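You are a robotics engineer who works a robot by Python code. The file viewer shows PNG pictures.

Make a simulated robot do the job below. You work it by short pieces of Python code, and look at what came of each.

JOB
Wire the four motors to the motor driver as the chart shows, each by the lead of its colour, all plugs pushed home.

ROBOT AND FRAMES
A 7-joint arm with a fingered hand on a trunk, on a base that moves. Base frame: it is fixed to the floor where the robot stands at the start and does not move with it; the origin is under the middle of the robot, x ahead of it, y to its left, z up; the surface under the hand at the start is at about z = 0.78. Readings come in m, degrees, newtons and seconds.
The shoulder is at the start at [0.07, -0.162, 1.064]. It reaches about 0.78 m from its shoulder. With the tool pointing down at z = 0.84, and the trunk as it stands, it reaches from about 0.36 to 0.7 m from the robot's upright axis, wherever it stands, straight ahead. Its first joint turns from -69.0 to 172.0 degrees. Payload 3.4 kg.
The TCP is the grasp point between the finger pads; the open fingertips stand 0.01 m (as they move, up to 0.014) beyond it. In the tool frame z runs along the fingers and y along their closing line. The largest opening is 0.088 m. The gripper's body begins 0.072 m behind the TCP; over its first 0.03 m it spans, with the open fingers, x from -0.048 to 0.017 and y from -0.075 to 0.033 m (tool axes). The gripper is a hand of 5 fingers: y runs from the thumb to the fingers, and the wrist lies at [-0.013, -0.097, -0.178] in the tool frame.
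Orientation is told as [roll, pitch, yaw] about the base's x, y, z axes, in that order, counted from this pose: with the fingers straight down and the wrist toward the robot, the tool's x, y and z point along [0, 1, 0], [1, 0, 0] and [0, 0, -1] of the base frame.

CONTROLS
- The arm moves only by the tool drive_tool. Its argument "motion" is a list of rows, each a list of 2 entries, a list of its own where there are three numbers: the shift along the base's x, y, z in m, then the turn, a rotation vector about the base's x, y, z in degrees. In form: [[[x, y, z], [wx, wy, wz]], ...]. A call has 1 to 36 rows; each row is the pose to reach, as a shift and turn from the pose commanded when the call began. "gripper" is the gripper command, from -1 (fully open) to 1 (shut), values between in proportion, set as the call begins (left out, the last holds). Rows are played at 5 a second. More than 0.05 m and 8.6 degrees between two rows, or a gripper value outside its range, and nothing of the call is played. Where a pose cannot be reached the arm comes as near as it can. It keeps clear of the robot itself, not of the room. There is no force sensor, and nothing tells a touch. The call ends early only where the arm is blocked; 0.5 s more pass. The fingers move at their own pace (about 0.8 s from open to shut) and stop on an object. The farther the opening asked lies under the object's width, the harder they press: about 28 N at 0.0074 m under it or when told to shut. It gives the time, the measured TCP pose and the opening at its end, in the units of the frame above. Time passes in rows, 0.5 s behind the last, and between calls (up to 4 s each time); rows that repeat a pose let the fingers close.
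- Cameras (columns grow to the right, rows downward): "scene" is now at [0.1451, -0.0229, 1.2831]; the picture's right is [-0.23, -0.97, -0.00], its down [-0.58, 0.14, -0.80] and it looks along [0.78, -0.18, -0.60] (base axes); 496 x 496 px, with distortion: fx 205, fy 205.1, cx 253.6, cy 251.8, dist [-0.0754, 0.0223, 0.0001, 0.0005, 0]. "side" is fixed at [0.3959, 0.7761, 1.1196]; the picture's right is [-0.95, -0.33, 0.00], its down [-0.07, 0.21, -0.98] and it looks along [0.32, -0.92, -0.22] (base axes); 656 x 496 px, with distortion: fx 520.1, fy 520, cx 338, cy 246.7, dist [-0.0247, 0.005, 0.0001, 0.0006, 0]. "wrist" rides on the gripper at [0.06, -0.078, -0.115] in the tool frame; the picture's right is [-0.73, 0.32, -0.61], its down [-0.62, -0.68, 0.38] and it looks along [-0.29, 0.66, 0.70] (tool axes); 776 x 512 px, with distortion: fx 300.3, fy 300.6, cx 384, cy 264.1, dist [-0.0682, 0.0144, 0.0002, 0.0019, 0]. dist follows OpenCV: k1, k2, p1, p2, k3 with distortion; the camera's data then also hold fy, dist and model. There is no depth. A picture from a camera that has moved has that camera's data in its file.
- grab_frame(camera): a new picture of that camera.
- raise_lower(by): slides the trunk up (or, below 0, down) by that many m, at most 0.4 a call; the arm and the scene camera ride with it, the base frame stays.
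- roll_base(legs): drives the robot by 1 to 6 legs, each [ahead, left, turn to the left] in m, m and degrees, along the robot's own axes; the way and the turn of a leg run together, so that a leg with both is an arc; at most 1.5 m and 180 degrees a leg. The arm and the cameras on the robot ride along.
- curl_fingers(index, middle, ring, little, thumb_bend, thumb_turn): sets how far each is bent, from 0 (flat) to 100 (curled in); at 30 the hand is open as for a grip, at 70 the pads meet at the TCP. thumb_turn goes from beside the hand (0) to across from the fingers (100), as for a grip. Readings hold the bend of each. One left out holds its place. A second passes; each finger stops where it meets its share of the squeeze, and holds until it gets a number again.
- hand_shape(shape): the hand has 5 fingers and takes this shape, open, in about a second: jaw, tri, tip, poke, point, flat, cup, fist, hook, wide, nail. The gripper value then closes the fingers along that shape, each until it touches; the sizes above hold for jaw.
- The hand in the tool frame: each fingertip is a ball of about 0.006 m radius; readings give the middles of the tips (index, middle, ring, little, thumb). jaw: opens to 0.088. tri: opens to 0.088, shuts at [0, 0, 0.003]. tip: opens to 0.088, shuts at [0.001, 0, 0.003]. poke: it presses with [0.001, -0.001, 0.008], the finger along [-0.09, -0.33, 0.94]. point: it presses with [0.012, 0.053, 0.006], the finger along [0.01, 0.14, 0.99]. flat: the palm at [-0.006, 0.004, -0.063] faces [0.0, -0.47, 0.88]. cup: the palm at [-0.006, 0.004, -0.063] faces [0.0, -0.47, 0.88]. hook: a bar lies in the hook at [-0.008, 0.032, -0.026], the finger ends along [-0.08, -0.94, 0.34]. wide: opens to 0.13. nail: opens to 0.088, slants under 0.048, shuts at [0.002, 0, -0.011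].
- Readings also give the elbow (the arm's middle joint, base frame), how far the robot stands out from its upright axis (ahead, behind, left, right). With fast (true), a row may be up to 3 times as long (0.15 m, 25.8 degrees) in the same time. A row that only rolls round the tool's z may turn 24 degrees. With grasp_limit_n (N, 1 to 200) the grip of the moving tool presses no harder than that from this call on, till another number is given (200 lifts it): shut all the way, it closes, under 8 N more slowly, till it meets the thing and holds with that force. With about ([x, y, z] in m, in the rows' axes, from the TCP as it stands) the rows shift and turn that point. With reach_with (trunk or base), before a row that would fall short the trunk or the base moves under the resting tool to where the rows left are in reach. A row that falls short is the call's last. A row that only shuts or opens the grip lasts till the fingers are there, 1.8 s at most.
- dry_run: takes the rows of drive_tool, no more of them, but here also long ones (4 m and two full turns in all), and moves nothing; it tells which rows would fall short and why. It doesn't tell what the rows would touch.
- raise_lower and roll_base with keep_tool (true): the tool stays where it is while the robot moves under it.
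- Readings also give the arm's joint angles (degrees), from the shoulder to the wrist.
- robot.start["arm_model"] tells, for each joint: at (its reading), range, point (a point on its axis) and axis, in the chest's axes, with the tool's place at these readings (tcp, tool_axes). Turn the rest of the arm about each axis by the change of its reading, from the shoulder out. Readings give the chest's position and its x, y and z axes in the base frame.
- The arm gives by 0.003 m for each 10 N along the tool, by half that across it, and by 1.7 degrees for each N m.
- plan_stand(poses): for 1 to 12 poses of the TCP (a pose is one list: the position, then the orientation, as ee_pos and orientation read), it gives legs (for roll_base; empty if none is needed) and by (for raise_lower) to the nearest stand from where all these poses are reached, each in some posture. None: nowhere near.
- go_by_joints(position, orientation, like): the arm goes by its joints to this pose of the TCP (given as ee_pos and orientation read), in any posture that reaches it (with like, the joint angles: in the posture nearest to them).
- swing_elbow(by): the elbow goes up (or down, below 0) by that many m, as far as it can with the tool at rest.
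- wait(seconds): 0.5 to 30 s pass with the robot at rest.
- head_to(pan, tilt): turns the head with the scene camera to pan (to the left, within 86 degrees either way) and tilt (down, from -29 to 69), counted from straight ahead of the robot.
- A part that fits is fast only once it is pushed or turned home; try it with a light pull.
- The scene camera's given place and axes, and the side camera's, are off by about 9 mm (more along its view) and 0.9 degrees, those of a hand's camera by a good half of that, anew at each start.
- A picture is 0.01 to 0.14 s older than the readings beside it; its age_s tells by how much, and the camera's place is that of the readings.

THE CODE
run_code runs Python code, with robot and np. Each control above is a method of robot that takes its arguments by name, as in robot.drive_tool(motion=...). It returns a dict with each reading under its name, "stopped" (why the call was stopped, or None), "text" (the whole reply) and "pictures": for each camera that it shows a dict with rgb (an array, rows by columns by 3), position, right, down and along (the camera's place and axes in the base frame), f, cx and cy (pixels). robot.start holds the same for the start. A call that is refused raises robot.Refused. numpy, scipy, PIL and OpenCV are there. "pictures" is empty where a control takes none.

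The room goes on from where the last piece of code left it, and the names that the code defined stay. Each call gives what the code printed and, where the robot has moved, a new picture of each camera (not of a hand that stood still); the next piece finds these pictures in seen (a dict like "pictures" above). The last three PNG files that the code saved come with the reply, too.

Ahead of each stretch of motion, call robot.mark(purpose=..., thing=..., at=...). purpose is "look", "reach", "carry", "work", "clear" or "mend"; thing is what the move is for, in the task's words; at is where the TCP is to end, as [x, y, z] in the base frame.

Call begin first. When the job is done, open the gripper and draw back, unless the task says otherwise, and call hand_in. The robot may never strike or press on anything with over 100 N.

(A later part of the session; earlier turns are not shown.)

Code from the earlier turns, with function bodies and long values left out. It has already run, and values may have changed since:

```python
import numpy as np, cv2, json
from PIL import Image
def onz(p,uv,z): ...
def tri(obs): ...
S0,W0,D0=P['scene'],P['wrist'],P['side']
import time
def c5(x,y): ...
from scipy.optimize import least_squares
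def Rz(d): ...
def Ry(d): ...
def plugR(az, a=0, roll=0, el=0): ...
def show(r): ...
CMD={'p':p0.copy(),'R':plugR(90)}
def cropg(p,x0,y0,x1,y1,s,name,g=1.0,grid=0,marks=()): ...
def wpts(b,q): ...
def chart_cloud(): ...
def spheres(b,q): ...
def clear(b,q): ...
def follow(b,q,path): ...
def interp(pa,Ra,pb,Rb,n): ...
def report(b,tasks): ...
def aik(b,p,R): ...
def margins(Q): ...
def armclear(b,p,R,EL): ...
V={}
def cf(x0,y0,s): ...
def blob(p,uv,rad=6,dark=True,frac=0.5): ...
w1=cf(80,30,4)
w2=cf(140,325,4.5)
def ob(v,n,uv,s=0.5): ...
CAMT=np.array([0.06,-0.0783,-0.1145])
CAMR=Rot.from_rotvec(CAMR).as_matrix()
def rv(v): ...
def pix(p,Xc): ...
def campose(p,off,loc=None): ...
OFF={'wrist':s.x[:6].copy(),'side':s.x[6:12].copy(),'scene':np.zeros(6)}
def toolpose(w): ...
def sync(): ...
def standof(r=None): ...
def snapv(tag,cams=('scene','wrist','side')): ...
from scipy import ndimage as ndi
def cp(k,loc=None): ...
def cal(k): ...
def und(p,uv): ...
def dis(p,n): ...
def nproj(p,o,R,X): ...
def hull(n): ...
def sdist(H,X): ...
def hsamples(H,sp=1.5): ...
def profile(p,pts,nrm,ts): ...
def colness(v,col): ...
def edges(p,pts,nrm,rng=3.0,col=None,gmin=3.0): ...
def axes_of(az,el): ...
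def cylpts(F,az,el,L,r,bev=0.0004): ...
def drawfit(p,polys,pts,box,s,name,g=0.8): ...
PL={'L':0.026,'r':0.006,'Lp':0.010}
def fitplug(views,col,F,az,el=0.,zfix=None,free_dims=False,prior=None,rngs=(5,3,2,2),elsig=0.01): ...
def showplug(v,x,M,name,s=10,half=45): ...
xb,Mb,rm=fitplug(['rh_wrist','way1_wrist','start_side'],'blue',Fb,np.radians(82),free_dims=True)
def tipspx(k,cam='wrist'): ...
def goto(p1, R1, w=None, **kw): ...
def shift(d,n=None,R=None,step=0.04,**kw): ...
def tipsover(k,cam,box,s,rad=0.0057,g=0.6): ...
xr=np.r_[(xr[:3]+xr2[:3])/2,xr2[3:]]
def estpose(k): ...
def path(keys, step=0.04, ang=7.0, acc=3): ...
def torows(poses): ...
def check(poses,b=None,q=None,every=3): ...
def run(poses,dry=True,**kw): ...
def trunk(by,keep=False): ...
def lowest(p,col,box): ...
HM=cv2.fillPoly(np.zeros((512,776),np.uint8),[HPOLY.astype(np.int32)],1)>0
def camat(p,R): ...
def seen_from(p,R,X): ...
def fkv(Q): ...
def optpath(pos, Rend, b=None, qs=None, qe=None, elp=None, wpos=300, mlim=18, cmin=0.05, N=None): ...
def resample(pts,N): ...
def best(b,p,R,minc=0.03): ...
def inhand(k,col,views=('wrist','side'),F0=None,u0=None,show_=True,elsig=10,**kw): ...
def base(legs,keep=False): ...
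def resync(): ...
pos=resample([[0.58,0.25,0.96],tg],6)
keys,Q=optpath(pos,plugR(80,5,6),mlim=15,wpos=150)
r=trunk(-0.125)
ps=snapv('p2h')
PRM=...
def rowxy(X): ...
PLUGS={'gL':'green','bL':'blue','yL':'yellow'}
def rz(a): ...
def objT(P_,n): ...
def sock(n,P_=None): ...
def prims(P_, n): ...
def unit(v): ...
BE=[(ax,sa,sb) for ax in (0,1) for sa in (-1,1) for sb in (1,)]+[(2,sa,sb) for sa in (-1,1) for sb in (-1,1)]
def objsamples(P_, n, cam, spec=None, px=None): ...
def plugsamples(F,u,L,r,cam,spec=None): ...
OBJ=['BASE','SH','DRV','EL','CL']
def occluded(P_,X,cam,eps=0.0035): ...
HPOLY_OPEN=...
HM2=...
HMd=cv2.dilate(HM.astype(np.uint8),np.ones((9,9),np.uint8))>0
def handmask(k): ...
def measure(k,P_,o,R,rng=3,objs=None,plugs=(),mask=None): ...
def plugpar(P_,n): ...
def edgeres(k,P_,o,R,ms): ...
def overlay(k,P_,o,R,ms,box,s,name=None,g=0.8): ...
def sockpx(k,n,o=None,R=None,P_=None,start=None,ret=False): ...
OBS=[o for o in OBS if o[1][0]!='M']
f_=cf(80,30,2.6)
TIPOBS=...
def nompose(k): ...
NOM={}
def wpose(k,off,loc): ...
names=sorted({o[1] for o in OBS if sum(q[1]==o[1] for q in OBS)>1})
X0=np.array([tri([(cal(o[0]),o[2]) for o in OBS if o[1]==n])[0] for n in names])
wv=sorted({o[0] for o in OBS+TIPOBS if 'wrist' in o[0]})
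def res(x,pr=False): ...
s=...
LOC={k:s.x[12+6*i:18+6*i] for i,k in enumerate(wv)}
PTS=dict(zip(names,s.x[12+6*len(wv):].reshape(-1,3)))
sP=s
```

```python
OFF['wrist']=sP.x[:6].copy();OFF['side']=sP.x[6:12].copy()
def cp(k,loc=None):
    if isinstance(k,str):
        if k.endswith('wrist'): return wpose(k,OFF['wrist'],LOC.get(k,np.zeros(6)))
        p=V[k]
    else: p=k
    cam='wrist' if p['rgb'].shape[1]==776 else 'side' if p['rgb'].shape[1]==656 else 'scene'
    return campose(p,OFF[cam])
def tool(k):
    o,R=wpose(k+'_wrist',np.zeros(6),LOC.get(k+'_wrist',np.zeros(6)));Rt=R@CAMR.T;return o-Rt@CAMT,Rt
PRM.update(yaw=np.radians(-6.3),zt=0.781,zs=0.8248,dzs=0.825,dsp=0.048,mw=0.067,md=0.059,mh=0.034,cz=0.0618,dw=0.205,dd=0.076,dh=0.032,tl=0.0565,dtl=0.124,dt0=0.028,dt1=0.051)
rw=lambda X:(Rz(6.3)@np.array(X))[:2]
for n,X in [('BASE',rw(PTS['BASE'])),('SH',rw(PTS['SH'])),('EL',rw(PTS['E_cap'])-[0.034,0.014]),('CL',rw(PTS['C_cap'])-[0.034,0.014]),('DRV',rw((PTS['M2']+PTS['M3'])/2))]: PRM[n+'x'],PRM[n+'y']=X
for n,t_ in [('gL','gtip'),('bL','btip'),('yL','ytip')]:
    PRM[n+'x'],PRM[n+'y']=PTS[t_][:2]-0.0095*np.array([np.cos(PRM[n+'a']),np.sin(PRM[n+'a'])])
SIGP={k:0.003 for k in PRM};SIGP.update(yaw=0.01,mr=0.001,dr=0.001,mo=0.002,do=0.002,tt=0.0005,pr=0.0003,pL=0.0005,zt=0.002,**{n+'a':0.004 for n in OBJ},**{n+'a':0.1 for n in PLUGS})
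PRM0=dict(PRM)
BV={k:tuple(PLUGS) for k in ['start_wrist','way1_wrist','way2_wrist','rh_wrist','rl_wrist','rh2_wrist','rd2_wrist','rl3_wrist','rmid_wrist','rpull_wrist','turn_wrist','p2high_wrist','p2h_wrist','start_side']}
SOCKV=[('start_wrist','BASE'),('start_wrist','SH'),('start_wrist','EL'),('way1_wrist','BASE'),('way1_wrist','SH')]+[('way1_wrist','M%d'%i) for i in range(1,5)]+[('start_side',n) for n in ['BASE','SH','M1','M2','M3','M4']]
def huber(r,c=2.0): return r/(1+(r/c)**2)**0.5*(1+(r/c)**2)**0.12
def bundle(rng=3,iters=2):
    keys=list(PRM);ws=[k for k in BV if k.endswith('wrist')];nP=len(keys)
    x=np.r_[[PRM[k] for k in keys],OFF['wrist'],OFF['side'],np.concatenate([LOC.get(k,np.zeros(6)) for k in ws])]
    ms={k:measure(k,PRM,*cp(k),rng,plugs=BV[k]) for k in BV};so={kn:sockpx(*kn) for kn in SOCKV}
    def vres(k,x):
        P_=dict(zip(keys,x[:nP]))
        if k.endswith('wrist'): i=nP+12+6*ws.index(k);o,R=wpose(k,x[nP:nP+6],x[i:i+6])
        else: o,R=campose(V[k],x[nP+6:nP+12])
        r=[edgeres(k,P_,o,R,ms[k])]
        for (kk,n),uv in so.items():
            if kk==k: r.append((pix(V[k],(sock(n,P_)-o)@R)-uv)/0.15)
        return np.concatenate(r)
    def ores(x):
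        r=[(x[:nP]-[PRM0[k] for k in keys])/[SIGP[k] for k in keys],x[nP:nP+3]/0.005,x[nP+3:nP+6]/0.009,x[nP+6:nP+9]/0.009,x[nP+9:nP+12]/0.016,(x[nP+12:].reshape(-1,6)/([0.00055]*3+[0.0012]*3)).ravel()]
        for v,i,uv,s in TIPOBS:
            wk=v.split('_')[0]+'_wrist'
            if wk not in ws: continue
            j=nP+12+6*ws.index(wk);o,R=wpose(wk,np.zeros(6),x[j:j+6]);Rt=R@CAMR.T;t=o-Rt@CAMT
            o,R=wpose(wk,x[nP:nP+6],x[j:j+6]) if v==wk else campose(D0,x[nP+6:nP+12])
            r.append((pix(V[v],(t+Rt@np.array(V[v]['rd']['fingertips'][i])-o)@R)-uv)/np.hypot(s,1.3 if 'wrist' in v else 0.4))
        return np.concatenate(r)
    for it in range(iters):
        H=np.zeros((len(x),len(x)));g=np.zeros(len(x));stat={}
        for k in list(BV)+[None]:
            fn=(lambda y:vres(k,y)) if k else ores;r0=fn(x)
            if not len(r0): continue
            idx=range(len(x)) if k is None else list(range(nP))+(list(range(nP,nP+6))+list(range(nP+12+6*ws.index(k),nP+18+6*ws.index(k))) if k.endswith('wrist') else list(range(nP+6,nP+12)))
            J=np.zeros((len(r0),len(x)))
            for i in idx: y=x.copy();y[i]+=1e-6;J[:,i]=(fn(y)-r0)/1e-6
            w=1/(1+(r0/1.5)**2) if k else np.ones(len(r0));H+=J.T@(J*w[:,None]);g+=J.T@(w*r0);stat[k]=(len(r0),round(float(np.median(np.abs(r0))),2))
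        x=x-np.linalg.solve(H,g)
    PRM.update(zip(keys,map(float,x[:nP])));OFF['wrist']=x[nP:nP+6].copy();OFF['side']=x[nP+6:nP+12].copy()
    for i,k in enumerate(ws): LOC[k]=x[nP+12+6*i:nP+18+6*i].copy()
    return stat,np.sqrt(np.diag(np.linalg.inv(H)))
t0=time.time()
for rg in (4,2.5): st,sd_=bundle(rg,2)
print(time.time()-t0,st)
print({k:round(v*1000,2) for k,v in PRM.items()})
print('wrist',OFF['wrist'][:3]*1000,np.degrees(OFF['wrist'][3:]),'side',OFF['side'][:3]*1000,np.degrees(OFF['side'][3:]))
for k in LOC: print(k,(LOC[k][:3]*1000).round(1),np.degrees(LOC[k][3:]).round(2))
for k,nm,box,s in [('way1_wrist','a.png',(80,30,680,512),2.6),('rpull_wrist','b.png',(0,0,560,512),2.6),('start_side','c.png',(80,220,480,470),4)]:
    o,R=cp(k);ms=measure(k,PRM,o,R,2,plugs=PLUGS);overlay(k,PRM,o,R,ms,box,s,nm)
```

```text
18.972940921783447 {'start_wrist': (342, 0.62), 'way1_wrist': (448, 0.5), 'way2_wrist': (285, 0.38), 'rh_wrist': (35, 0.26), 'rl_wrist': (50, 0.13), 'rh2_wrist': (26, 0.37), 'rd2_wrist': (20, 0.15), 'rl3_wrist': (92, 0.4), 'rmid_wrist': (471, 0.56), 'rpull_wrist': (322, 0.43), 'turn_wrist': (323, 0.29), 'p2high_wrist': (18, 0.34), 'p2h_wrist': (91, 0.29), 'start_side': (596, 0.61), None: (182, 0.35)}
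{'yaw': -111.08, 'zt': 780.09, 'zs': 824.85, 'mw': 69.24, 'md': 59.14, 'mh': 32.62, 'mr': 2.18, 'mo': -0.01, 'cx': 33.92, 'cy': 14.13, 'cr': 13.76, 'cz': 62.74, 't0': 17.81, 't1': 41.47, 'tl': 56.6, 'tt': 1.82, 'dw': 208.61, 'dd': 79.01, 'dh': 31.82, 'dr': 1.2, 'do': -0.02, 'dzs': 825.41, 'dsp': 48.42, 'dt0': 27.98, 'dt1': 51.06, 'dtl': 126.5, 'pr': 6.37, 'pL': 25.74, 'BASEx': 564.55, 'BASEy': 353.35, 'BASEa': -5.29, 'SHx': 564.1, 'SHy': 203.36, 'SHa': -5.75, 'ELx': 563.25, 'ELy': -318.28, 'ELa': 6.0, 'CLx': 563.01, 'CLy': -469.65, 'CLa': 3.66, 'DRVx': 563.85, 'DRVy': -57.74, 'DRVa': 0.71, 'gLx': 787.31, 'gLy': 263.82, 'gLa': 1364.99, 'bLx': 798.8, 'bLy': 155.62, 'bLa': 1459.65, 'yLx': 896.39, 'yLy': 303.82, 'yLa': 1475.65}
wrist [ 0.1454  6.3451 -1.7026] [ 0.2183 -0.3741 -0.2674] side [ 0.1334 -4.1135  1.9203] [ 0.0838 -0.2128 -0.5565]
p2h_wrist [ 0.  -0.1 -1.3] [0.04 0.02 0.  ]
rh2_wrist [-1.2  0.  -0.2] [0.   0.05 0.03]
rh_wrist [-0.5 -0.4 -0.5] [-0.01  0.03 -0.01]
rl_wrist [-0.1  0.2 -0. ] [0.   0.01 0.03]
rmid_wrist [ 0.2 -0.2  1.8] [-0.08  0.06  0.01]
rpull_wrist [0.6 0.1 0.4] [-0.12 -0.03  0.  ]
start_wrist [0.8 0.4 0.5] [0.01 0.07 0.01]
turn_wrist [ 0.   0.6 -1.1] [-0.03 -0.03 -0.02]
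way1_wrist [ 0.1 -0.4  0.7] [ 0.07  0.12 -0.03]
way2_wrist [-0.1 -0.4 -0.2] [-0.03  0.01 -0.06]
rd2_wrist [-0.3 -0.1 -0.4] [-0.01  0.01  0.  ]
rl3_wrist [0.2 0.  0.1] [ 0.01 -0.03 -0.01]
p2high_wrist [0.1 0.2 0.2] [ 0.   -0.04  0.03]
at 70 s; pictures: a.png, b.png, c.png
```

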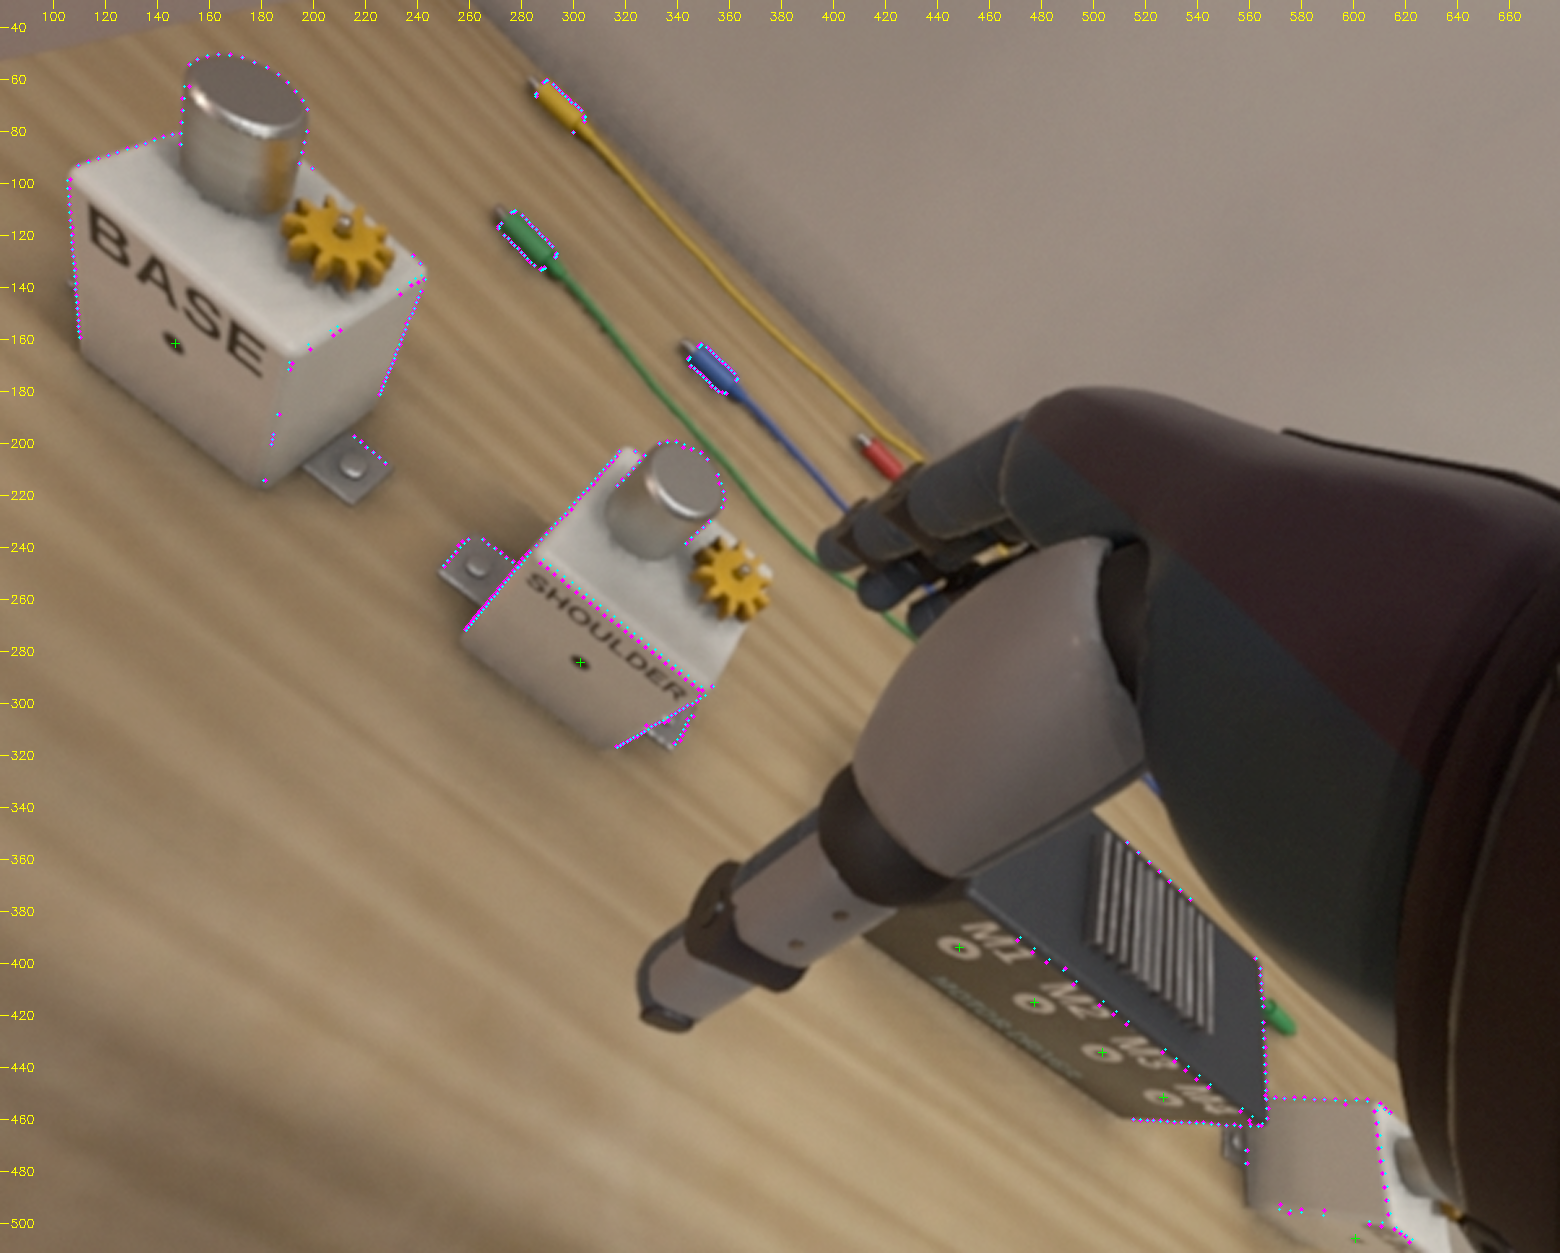

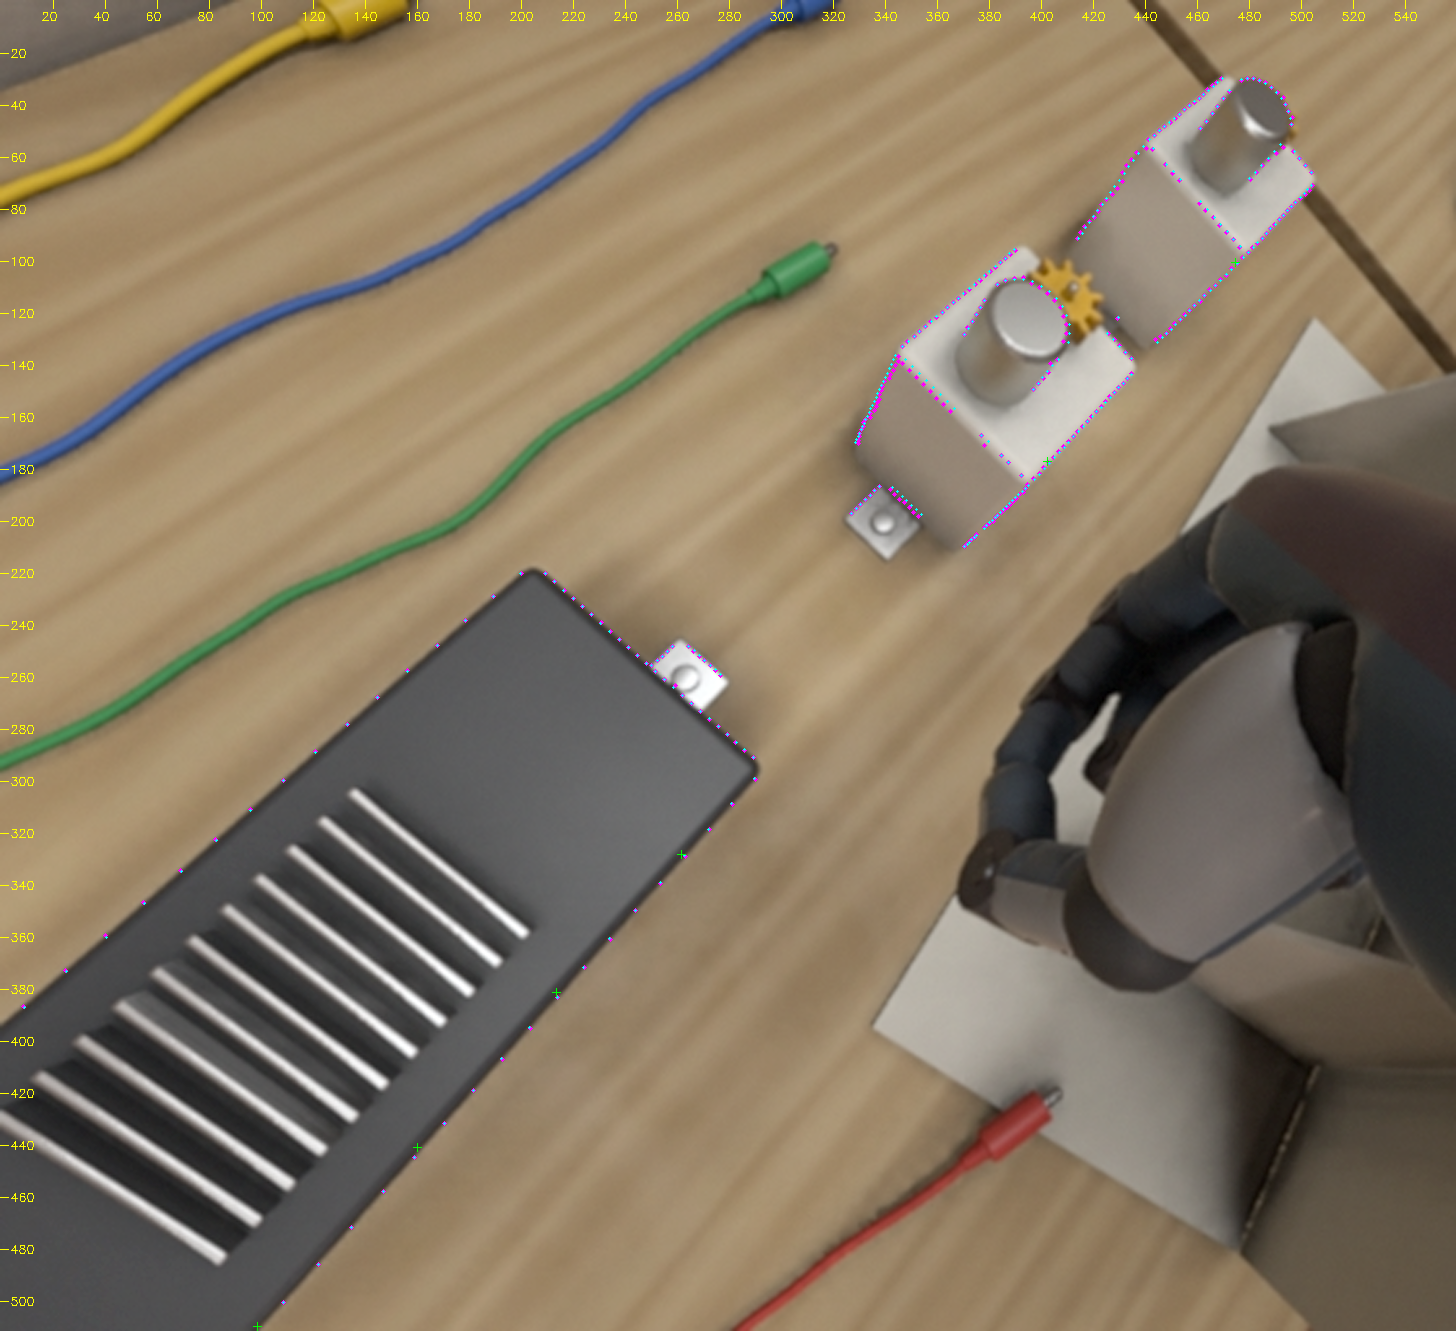

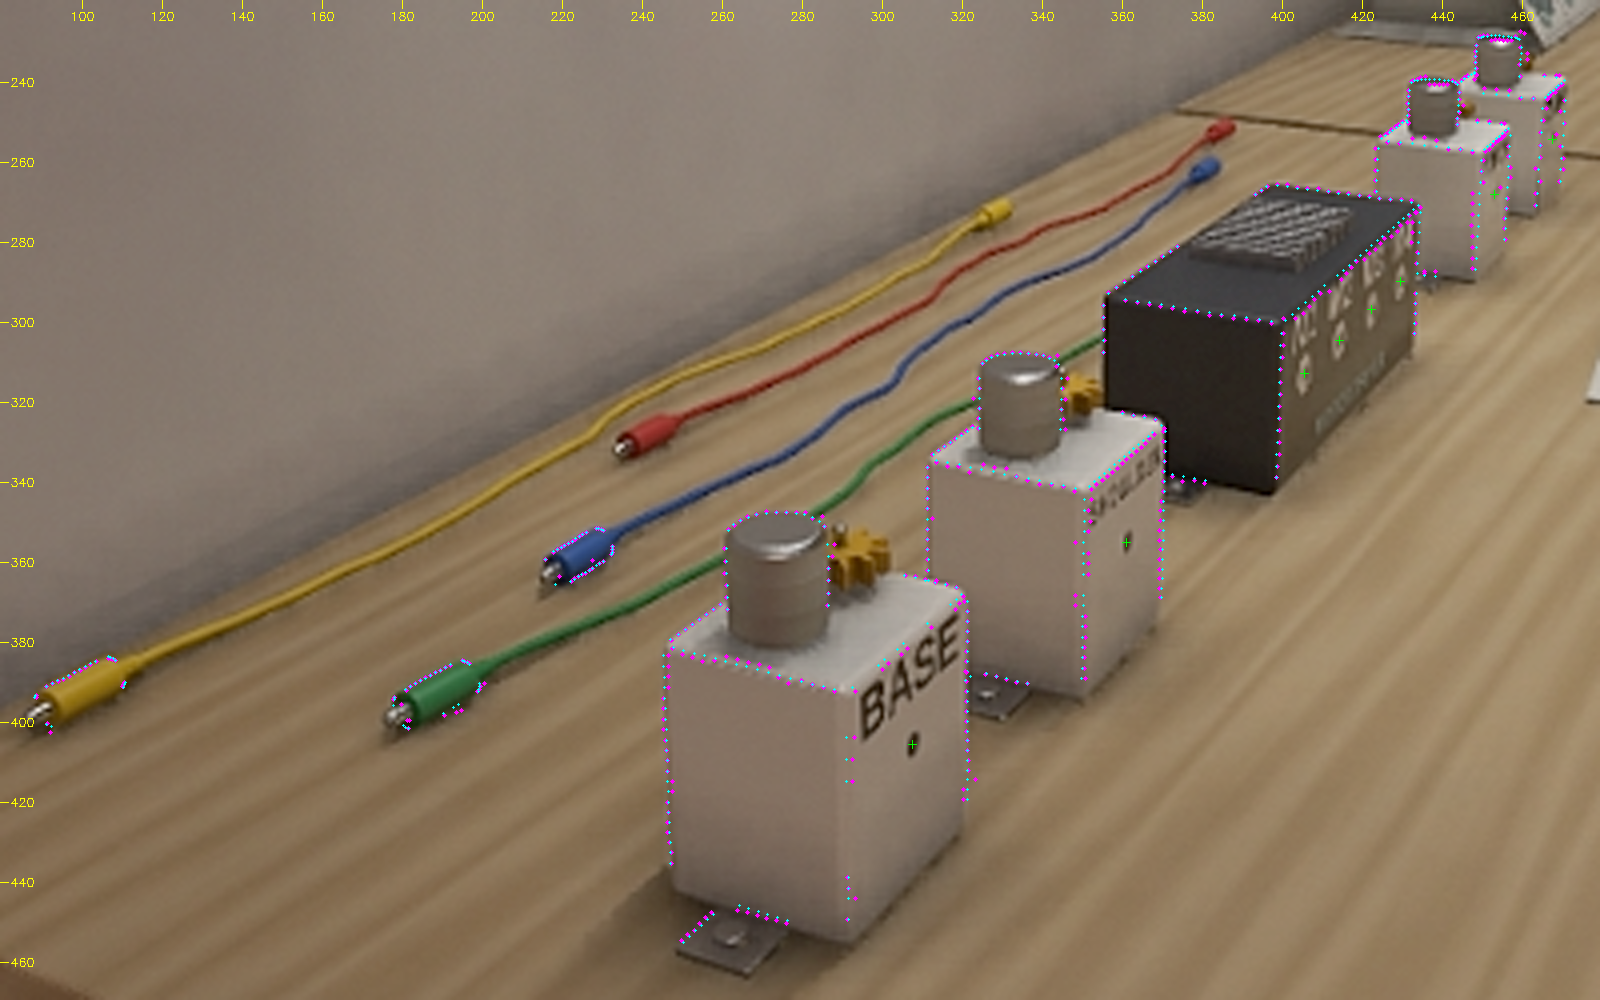

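```python
GAM={'g':1.0}
def edges(p,pts,nrm,rng=3.0,col=None,gmin=3.0):
    ts=np.arange(-rng-2.5,rng+2.51,0.25);v,ok=profile(p,pts,nrm,ts);v=np.clip(v,0,255)
    vl=v
    if GAM['g']!=1:
        ref=np.clip(v.mean((1,2),keepdims=True),20,255);vl=(v/ref)**GAM['g']*ref/GAM['g']
    g=np.linalg.norm(np.gradient(vl,ts,axis=1),axis=2);m=np.abs(ts)<=rng
    if col:
        c=colness(v,col);cin=np.roll(c,8,1);cout=np.roll(c,-8,1);good=(cin>0.5)&(cout<0.45)&(cin-cout>0.35);g2=g*good*m
    else: g2=g*m*np.exp(-0.5*(ts/(1.5*rng))**2)
    i=np.clip(g2.argmax(1),1,len(ts)-2);a=np.arange(len(pts))
    if not col:
        for _ in range(3): i=np.clip(np.where(g[a,i+1]>g[a,i],i+1,np.where(g[a,i-1]>g[a,i],i-1,i)),1,len(ts)-2)
    gm,g0,gp=g[a,i-1],g[a,i],g[a,i+1];pk=(g0>=gm)&(g0>=gp)&(g2[a,i]>0)&(g0>gmin)
    t=ts[i]+0.25*0.5*(gm-gp)/np.where(np.abs(gm-2*g0+gp)>1e-9,gm-2*g0+gp,-1e-9)
    return pts+nrm*t[:,None],ok&pk,g0
for n in OBJ: SIGP[n+'a']=0.0003
import copy
for g_ in (1.0,1.6,2.2):
    GAM['g']=g_
    for rg in (2.5,2): st,sd_=bundle(rg,2)
    print(g_,{k:v[1] for k,v in st.items()})
    print({k:round(v*1000,2) for k,v in PRM.items() if k[-1]!='a'})
    print('wrist',OFF['wrist'][:3]*1000,np.degrees(OFF['wrist'][3:]),'loc rms',np.sqrt(np.mean([LOC[k][:3]**2 for k in LOC],0))*1000)
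```

```text
1.0 {'start_wrist': 0.57, 'way1_wrist': 0.5, 'way2_wrist': 0.35, 'rh_wrist': 0.24, 'rl_wrist': 0.15, 'rh2_wrist': 0.22, 'rd2_wrist': 0.14, 'rl3_wrist': 0.39, 'rmid_wrist': 0.54, 'rpull_wrist': 0.38, 'turn_wrist': 0.26, 'p2high_wrist': 0.63, 'p2h_wrist': 0.25, 'start_side': 0.55, None: 0.34}
{'yaw': -111.79, 'zt': 780.12, 'zs': 824.87, 'mw': 69.41, 'md': 59.11, 'mh': 32.56, 'mr': 2.19, 'mo': -0.07, 'cx': 33.79, 'cy': 13.98, 'cr': 13.82, 'cz': 62.8, 't0': 17.81, 't1': 41.47, 'tl': 56.62, 'tt': 1.75, 'dw': 208.91, 'dd': 79.09, 'dh': 31.97, 'dr': 1.77, 'do': 0.1, 'dzs': 825.39, 'dsp': 48.33, 'dt0': 28.01, 'dt1': 51.16, 'dtl': 126.56, 'pr': 6.37, 'pL': 25.75, 'BASEx': 564.34, 'BASEy': 353.68, 'SHx': 564.06, 'SHy': 203.7, 'ELx': 563.35, 'ELy': -316.86, 'CLx': 563.22, 'CLy': -468.11, 'DRVx': 563.9, 'DRVy': -57.28, 'gLx': 787.39, 'gLy': 263.94, 'bLx': 798.89, 'bLy': 155.72, 'yLx': 896.53, 'yLy': 304.06}
wrist [ 0.3069  6.4356 -1.584 ] [ 0.2455 -0.4078 -0.2614] loc rms [0.4477 0.3538 0.7347]
1.6 {'start_wrist': 0.58, 'way1_wrist': 0.5, 'way2_wrist': 0.4, 'rh_wrist': 0.31, 'rl_wrist': 0.17, 'rh2_wrist': 0.31, 'rd2_wrist': 0.13, 'rl3_wrist': 0.53, 'rmid_wrist': 0.52, 'rpull_wrist': 0.37, 'turn_wrist': 0.28, 'p2high_wrist': 0.31, 'p2h_wrist': 0.24, 'start_side': 0.59, None: 0.35}
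{'yaw': -111.68, 'zt': 780.06, 'zs': 824.82, 'mw': 69.32, 'md': 58.93, 'mh': 32.49, 'mr': 2.11, 'mo': -0.09, 'cx': 33.67, 'cy': 13.97, 'cr': 13.92, 'cz': 62.88, 't0': 17.95, 't1': 41.31, 'tl': 56.53, 'tt': 1.79, 'dw': 209.32, 'dd': 79.34, 'dh': 32.08, 'dr': 1.8, 'do': 0.02, 'dzs': 825.42, 'dsp': 48.3, 'dt0': 28.0, 'dt1': 51.12, 'dtl': 126.41, 'pr': 6.46, 'pL': 25.84, 'BASEx': 564.48, 'BASEy': 353.67, 'SHx': 564.22, 'SHy': 203.69, 'ELx': 563.62, 'ELy': -316.91, 'CLx': 563.51, 'CLy': -468.26, 'DRVx': 563.89, 'DRVy': -57.13, 'gLx': 787.51, 'gLy': 263.97, 'bLx': 799.01, 'bLy': 155.79, 'yLx': 896.34, 'yLy': 304.07}
wrist [ 0.322   6.5056 -1.6057] [ 0.2915 -0.4096 -0.2619] loc rms [0.4233 0.3956 0.6993]
2.2 {'start_wrist': 0.57, 'way1_wrist': 0.56, 'way2_wrist': 0.42, 'rh_wrist': 0.36, 'rl_wrist': 0.16, 'rh2_wrist': 0.41, 'rd2_wrist': 0.26, 'rl3_wrist': 0.65, 'rmid_wrist': 0.48, 'rpull_wrist': 0.31, 'turn_wrist': 0.29, 'p2high_wrist': 0.29, 'p2h_wrist': 0.24, 'start_side': 0.55, None: 0.35}
{'yaw': -111.47, 'zt': 780.02, 'zs': 824.73, 'mw': 69.18, 'md': 58.75, 'mh': 32.4, 'mr': 1.98, 'mo': -0.12, 'cx': 33.58, 'cy': 13.93, 'cr': 13.99, 'cz': 62.96, 't0': 18.12, 't1': 41.13, 'tl': 56.41, 'tt': 2.07, 'dw': 209.36, 'dd': 79.46, 'dh': 32.17, 'dr': 1.42, 'do': 0.05, 'dzs': 825.31, 'dsp': 48.29, 'dt0': 28.0, 'dt1': 51.05, 'dtl': 126.18, 'pr': 6.54, 'pL': 25.92, 'BASEx': 564.65, 'BASEy': 353.6, 'SHx': 564.39, 'SHy': 203.63, 'ELx': 563.93, 'ELy': -317.35, 'CLx': 563.81, 'CLy': -468.59, 'DRVx': 563.96, 'DRVy': -57.2, 'gLx': 787.61, 'gLy': 263.98, 'bLx': 799.11, 'bLy': 155.85, 'yLx': 896.13, 'yLy': 304.03}
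wrist [ 0.2985  6.5784 -1.6246] [ 0.3259 -0.4062 -0.2534] loc rms [0.4099 0.4371 0.6976]
at 70 s; pictures: none, as the robot has not moved
```

```python
GAM['g']=2.0;st,sd_=bundle(2,2)
PL.update(L=0.026,r=0.0065,Lp=0.0095,rp=0.0026)
for n in ['BASE','SH','M1','M2','M3','M4','EL','CL']: print(n,sock(n))
w=cal('p2h_wrist');F=onz(w,(292,297),0.775);B_=onz(w,(331,305),0.78);print(F,B_)
u=unit(F-B_)
for views in (['p2h_wrist'],['p2h_wrist','p2high_wrist'],['p2h_wrist','p2high_wrist','rmid_wrist']):
    x,M,rm=fitplug(views,'red',F,np.arctan2(u[1],u[0]),np.arcsin(u[2]),elsig=10,rngs=(6,4,3,2,2));print(x,np.degrees(x[3:5]),rm)
xp=x
showplug('p2h_wrist',x,M[0],'a.png',10,40);showplug('p2high_wrist',x,M[1],'b.png',12,30);showplug('rmid_wrist',x,M[2],'c.png',14,25)
print('edge',onz(w,(360,305),0.78),onz(w,(310,420),0.78))
```

```text
BASE [0.6005 0.2886 0.8247]
SH [0.5835 0.1396 0.8247]
M1 [ 0.5621 -0.0476  0.8253]
M2 [ 0.5568 -0.0956  0.8253]
M3 [ 0.5514 -0.1437  0.8253]
M4 [ 0.546  -0.1917  0.8253]
EL [ 0.5251 -0.3781  0.8247]
CL [ 0.5082 -0.5283  0.8247]
[0.4658 0.4831 0.775 ] [0.4697 0.4607 0.78  ]
[ 0.425   0.4899  0.8823  0.4034 -2.7504  0.026   0.0065] [  23.1115 -157.5835] [0.1036930085136838]
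[ 0.4684  0.4823  0.7648  1.691  -0.334   0.026   0.0064] [ 96.8866 -19.1348] [0.2287657216922412, 0.18578733916284307]
[ 0.4688  0.4819  0.7643  1.6093 -0.5388  0.026   0.0063] [ 92.2039 -30.8691] [0.2505157762602934, 0.2351033908317106, 0.27210912575905866]
edge [0.478 0.443 0.78 ] [0.4076 0.45   0.78  ]
at 70 s; pictures: a.png, b.png, c.png
```

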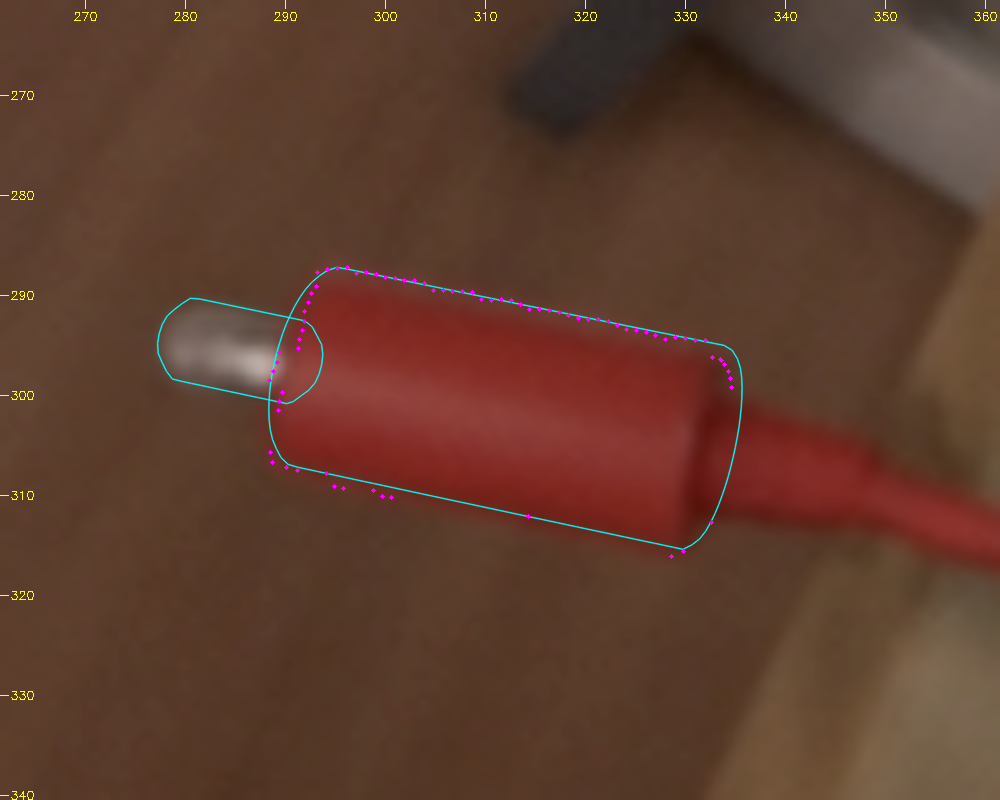

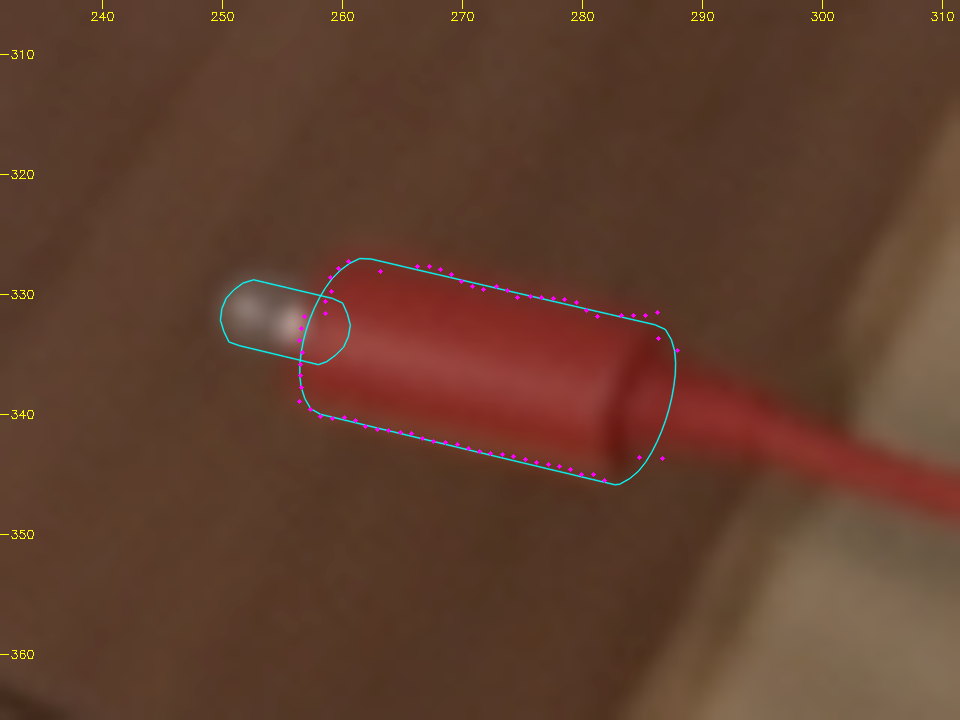

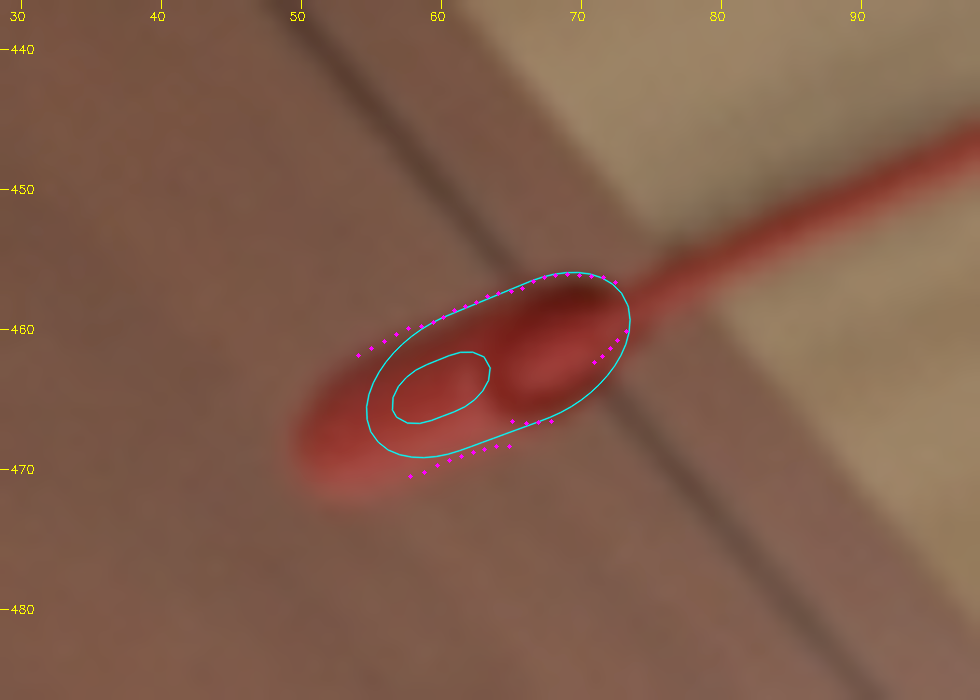

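```python
def edges(p,pts,nrm,rng=3.0,col=None,gmin=3.0):
    ts=np.arange(-rng-2.5,rng+2.51,0.25);v,ok=profile(p,pts,nrm,ts);v=np.clip(v,0,255)
    ref=np.clip(v.mean((1,2),keepdims=True),20,255);vl=(v/ref)**GAM['g']*ref/GAM['g']
    g=np.linalg.norm(np.gradient(vl,ts,axis=1),axis=2);m=np.abs(ts)<=rng;a=np.arange(len(pts))
    if col:
        # colour channel that ignores shading; edge where it falls fastest, placed by half height of the linear colour difference
        d={'red':vl[...,0]-1.5*vl[...,1],'green':vl[...,1]-vl[...,0],'blue':vl[...,2]-vl[...,0],'yellow':(vl[...,0]+vl[...,1])/2-2.2*vl[...,2]}[col]
        c=colness(v,col);cin=np.roll(c,8,1);cout=np.roll(c,-8,1);good=(cin>0.55)&(cin-cout>0.3)
        g=np.clip(-np.gradient(d,ts,axis=1),0,None);g2=g*good*m;gmin=1.5
    else: g2=g*m*np.exp(-0.5*(ts/(1.5*rng))**2)
    i=np.clip(g2.argmax(1),1,len(ts)-2)
    if not col:
        for _ in range(3): i=np.clip(np.where(g[a,i+1]>g[a,i],i+1,np.where(g[a,i-1]>g[a,i],i-1,i)),1,len(ts)-2)
    gm,g0,gp=g[a,i-1],g[a,i],g[a,i+1];pk=(g0>=gm)&(g0>=gp)&(g2[a,i]>0)&(g0>gmin)
    t=ts[i]+0.25*0.5*(gm-gp)/np.where(np.abs(gm-2*g0+gp)>1e-9,gm-2*g0+gp,-1e-9)
    return pts+nrm*t[:,None],ok&pk,g0
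for v_,c_,x_ in [('rh_wrist','blue',xb),('rh_wrist','red',xr),('rl_wrist','blue',xb),('way2_wrist','green',np.r_[plugpar(PRM,'gL')[0],PRM['gLa']]),('way2_wrist','yellow',np.r_[plugpar(PRM,'yL')[0],PRM['yLa']]),('turn_wrist','green',np.r_[plugpar(PRM,'gL')[0],PRM['gLa']])]:
    x,M,rm=fitplug([v_],c_,x_[:3],x_[3],zfix=0.7865,free_dims=True,rngs=(6,4,2,2));print(v_,c_,x[:3],(x[5:]*1000).round(2),np.round(rm,2),len(M[0]))
for views in (['p2h_wrist'],['p2h_wrist','p2high_wrist']):
    x,M,rm=fitplug(views,'red',np.array([0.467,0.483,0.767]),np.radians(98),np.radians(-18),elsig=1,rngs=(5,3,2,2));print(x,np.degrees(x[3:5]),rm)
xp=x
showplug('p2h_wrist',x,M[0],'a.png',10,40);showplug('p2high_wrist',x,M[1],'b.png',12,30);showplug('rmid_wrist',x,None,'c.png',14,25)
u=axes_of(x[3],x[4])[0];print([ (x[:3]-u*s).round(4) for s in (0.016,0.026,0.036,0.042)])
```

```text
rh_wrist blue [0.7818 0.1534 0.7865] [26.   6.5] [nan] 0
rh_wrist red [0.8443 0.036  0.7865] [26.18  0.2 ] [0.1] 41
rl_wrist blue [0.7991 0.156  0.7865] [26.08  6.47] [0.12] 143
way2_wrist green [0.7876 0.2631 0.7865] [24.78  6.71] [0.09] 44
way2_wrist yellow [0.8981 0.3035 0.7865] [25.01  5.16] [0.04] 37
turn_wrist green [0.7877 0.264  0.7865] [26.21  6.62] [0.13] 131
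[ 0.4718  0.4814  0.7548  1.7191 -0.3036  0.026   0.0065] [ 98.4955 -17.3965] [0.1757972335282858]
[ 0.4693  0.4818  0.762   1.6632 -0.4393  0.026   0.0062] [ 95.2969 -25.1709] [0.19613359330216085, 0.1918166186191428]
[array([0.4706, 0.4673, 0.7688]), array([0.4715, 0.4583, 0.7731]), array([0.4723, 0.4493, 0.7773]), array([0.4728, 0.4439, 0.7799])]
at 70 s; pictures: a.png, b.png, c.png
```

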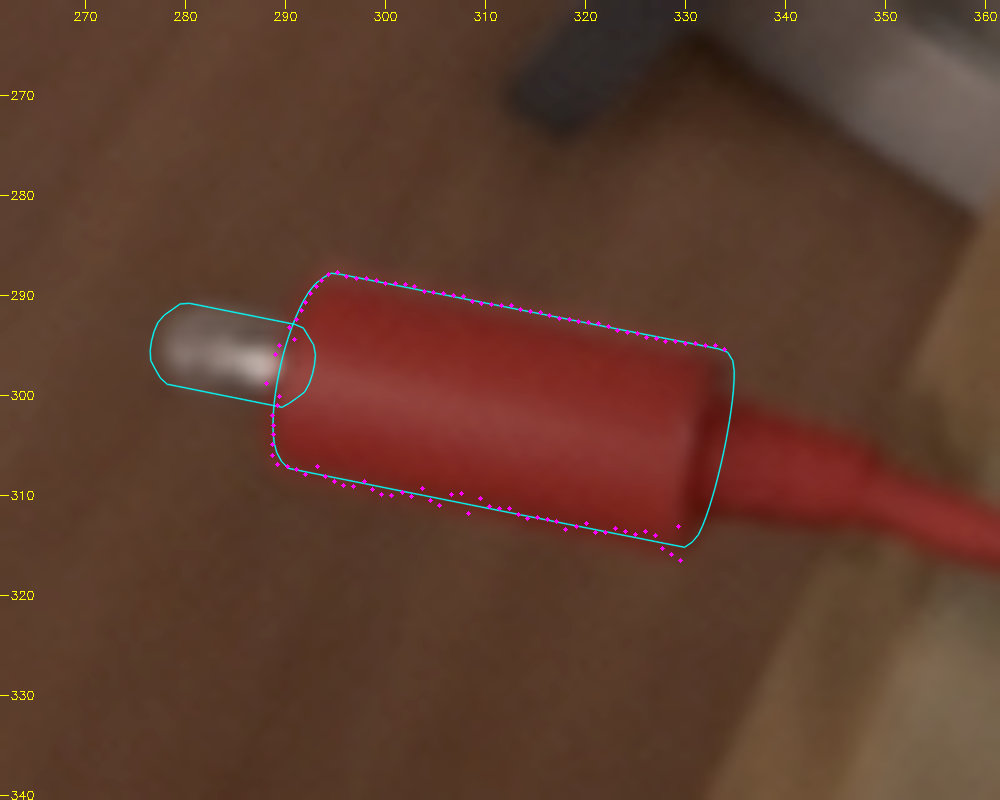

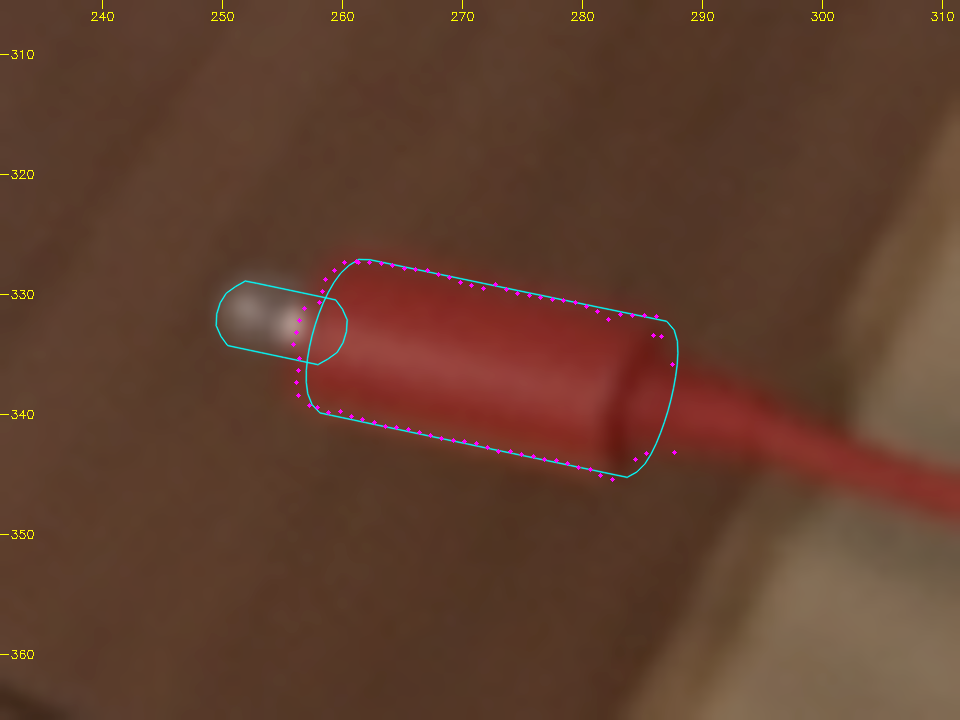

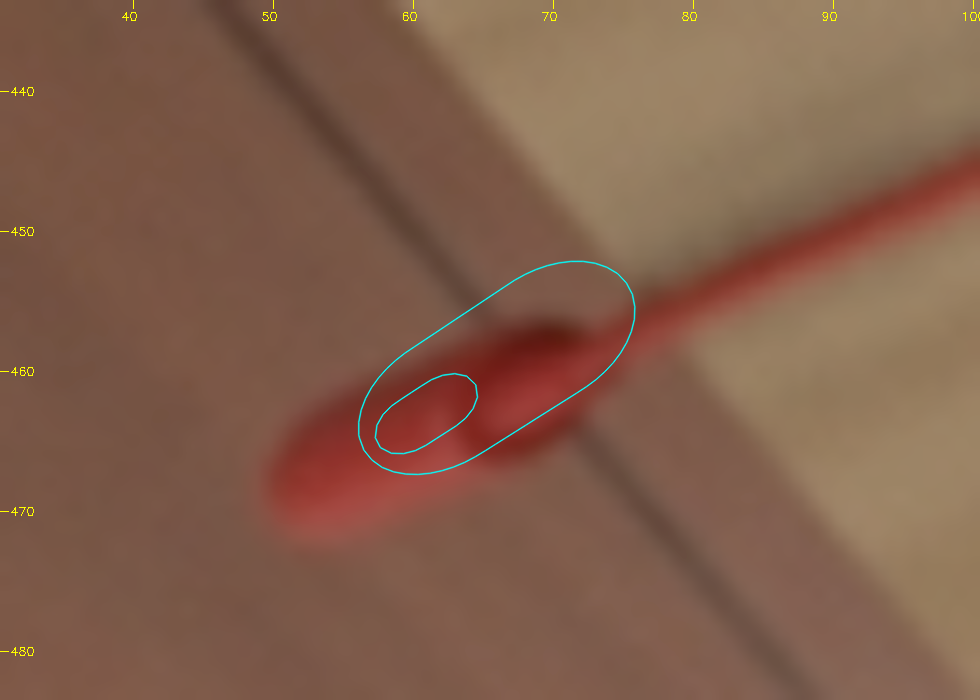

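```python
def plugmask(p,col,box):
    c=colness(p['rgb'][box[1]:box[3],box[0]:box[2]].astype(float),col);return np.clip((c-0.45)/0.35,0,1)
def preshift(v,col,x,rad=14):
    # slide the model across the view till it covers the coloured patch best
    p=V[v];o,R=cp(v);u=axes_of(x[3],x[4])[0];H=dis(p,hull(nproj(p,o,R,cylpts(x[:3],*x[3:]))))
    lo=np.floor(H.min(0)).astype(int)-5;hi=np.ceil(H.max(0)).astype(int)+6
    T=cv2.fillConvexPoly(np.zeros((hi[1]-lo[1],hi[0]-lo[0]),np.uint8),((H-lo)*16).astype(np.int32),1,8,4).astype(np.float32)
    T=T*1.6-0.6*cv2.dilate(T,np.ones((7,7),np.uint8))
    im=np.pad(np.clip((colness(p['rgb'].astype(float),col)-0.45)/0.35,0,1),200).astype(np.float32)
    S=cv2.matchTemplate(im[200+lo[1]-rad:200+hi[1]+rad,200+lo[0]-rad:200+hi[0]+rad],T,cv2.TM_CCORR)
    yy,xx=np.mgrid[-rad:rad+1,-rad:rad+1];S=S-0.02*(xx**2+yy**2);j,i=np.unravel_index(S.argmax(),S.shape)
    c=x[:3]-u*x[5]/2;uv=pix(p,(c-o)@R)+[i-rad,j-rad];n=und(p,[uv])[0]/p['f'];return o+R@np.r_[n,1]*((c-o)@R)[2]-c
def fitplug(views,col,F,az,el=0.,zfix=None,free_dims=False,prior=None,rngs=(4,3,2,2),elsig=0.01,pre=True,rsig=5e-5):
    x=np.r_[F,az,el,PL['L'],PL['r']];cams=[cp(v) for v in views]
    if pre:
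        x[:3]+=preshift(views[0],col,x)
        if zfix is not None: o=cams[0][0];x[:3]=o+(x[:3]-o)*(zfix-o[2])/(x[2]-o[2])
    x00=x.copy()
    for rg in rngs:
        M=[]
        for v,(o,R) in zip(views,cams):
            p=V[v];H=hull(nproj(p,o,R,cylpts(x[:3],*x[3:])));pts,nr=hsamples(H,1.0);e,ok,g=edges(p,pts,nr,rg,col);M.append(e[ok])
        def f(y):
            r=np.concatenate([sdist(hull(nproj(V[v],o,R,cylpts(y[:3],*y[3:]))),m)/0.3 for v,(o,R),m in zip(views,cams,M)]);c=1.5 if rg<=2 else 4
            r=np.sign(r)*c*np.sqrt(np.log1p((r/c)**2))
            pr=[(y[5]-PL['L'])/(0.001 if free_dims else 2e-5),(y[6]-PL['r'])/(0.001 if free_dims else rsig/2),(y[4]-el)/elsig*2,(y[3]-x00[3])/0.15]+list((y[:3]-x00[:3])/0.004)
            if zfix is not None: pr.append((y[2]-zfix)/2e-5)
            return np.r_[r,pr,prior(y) if prior else []]
        x=least_squares(f,x,x_scale=[1e-3]*3+[0.03,0.03,1e-3,1e-3]).x
    rms=[round(float(np.median(np.abs(sdist(hull(nproj(V[v],o,R,cylpts(x[:3],*x[3:]))),m)))),2) for v,(o,R),m in zip(views,cams,M)]
    return x,M,rms
for v_,c_,x_ in [('rh_wrist','blue',xb),('rh_wrist','red',xr),('way2_wrist','green',np.r_[plugpar(PRM,'gL')[0],PRM['gLa']]),('way2_wrist','yellow',np.r_[plugpar(PRM,'yL')[0],PRM['yLa']])]:
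    x,M,rm=fitplug([v_],c_,x_[:3],x_[3],zfix=0.7865,free_dims=True);print(v_,c_,x[:3],(x[5:]*1000).round(2),np.round(rm,2),len(M[0]))
PN=np.array([0.002,-0.0005,-0.0112])
def gotok(k,p1,R1,**kw):
    # move by the difference between the wanted pose and the pose measured in view k
    t,Rt=tool(k);return shift(np.array(p1)-t,R=R1@Rt.T@CMD['R'],**kw)
Gp=np.array([0.4702,0.4675,0.7705]);Rg=plugR(96,5,14,-12);G=Gp-Rg@PN
print(best(standof(),G,Rg));t,Rt=tool('p2h')
pa=path([(CMD['p']+(G-t)*[0.8,0.9,0.45],Rg@Rt.T@CMD['R']),(CMD['p']+G-t,Rg@Rt.T@CMD['R'])],step=0.02,ang=6,acc=2);print(len(pa),robot.dry_run(motion=torows(pa))['text'])
```

```text
rh_wrist blue [0.7991 0.1561 0.7865] [26.31  6.44] [0.1] 217
rh_wrist red [0.8374 0.0367 0.7865] [24.47  5.91] [0.13] 117
way2_wrist green [0.789  0.2626 0.7865] [25.24  5.49] [0.1] 59
way2_wrist yellow [0.8981 0.3035 0.7865] [25.02  5.16] [0.04] 36
(np.float64(14.662321419812955), array([  48.8517,   -8.1738, -108.5747,   41.1015, -136.936 ,   66.3377,  -70.9229]), array([0.4366, 0.267 , 1.1185]), np.float64(0.3229907470635779))
7 every row is in reach
fingertips at the last pose, as now bent (base frame): [[0.489, 0.469, 0.764], [0.475, 0.463, 0.8], [0.475, 0.45, 0.809], [0.476, 0.441, 0.815], [0.453, 0.467, 0.774]]
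at 70 s; pictures: scene, wrist, side
```

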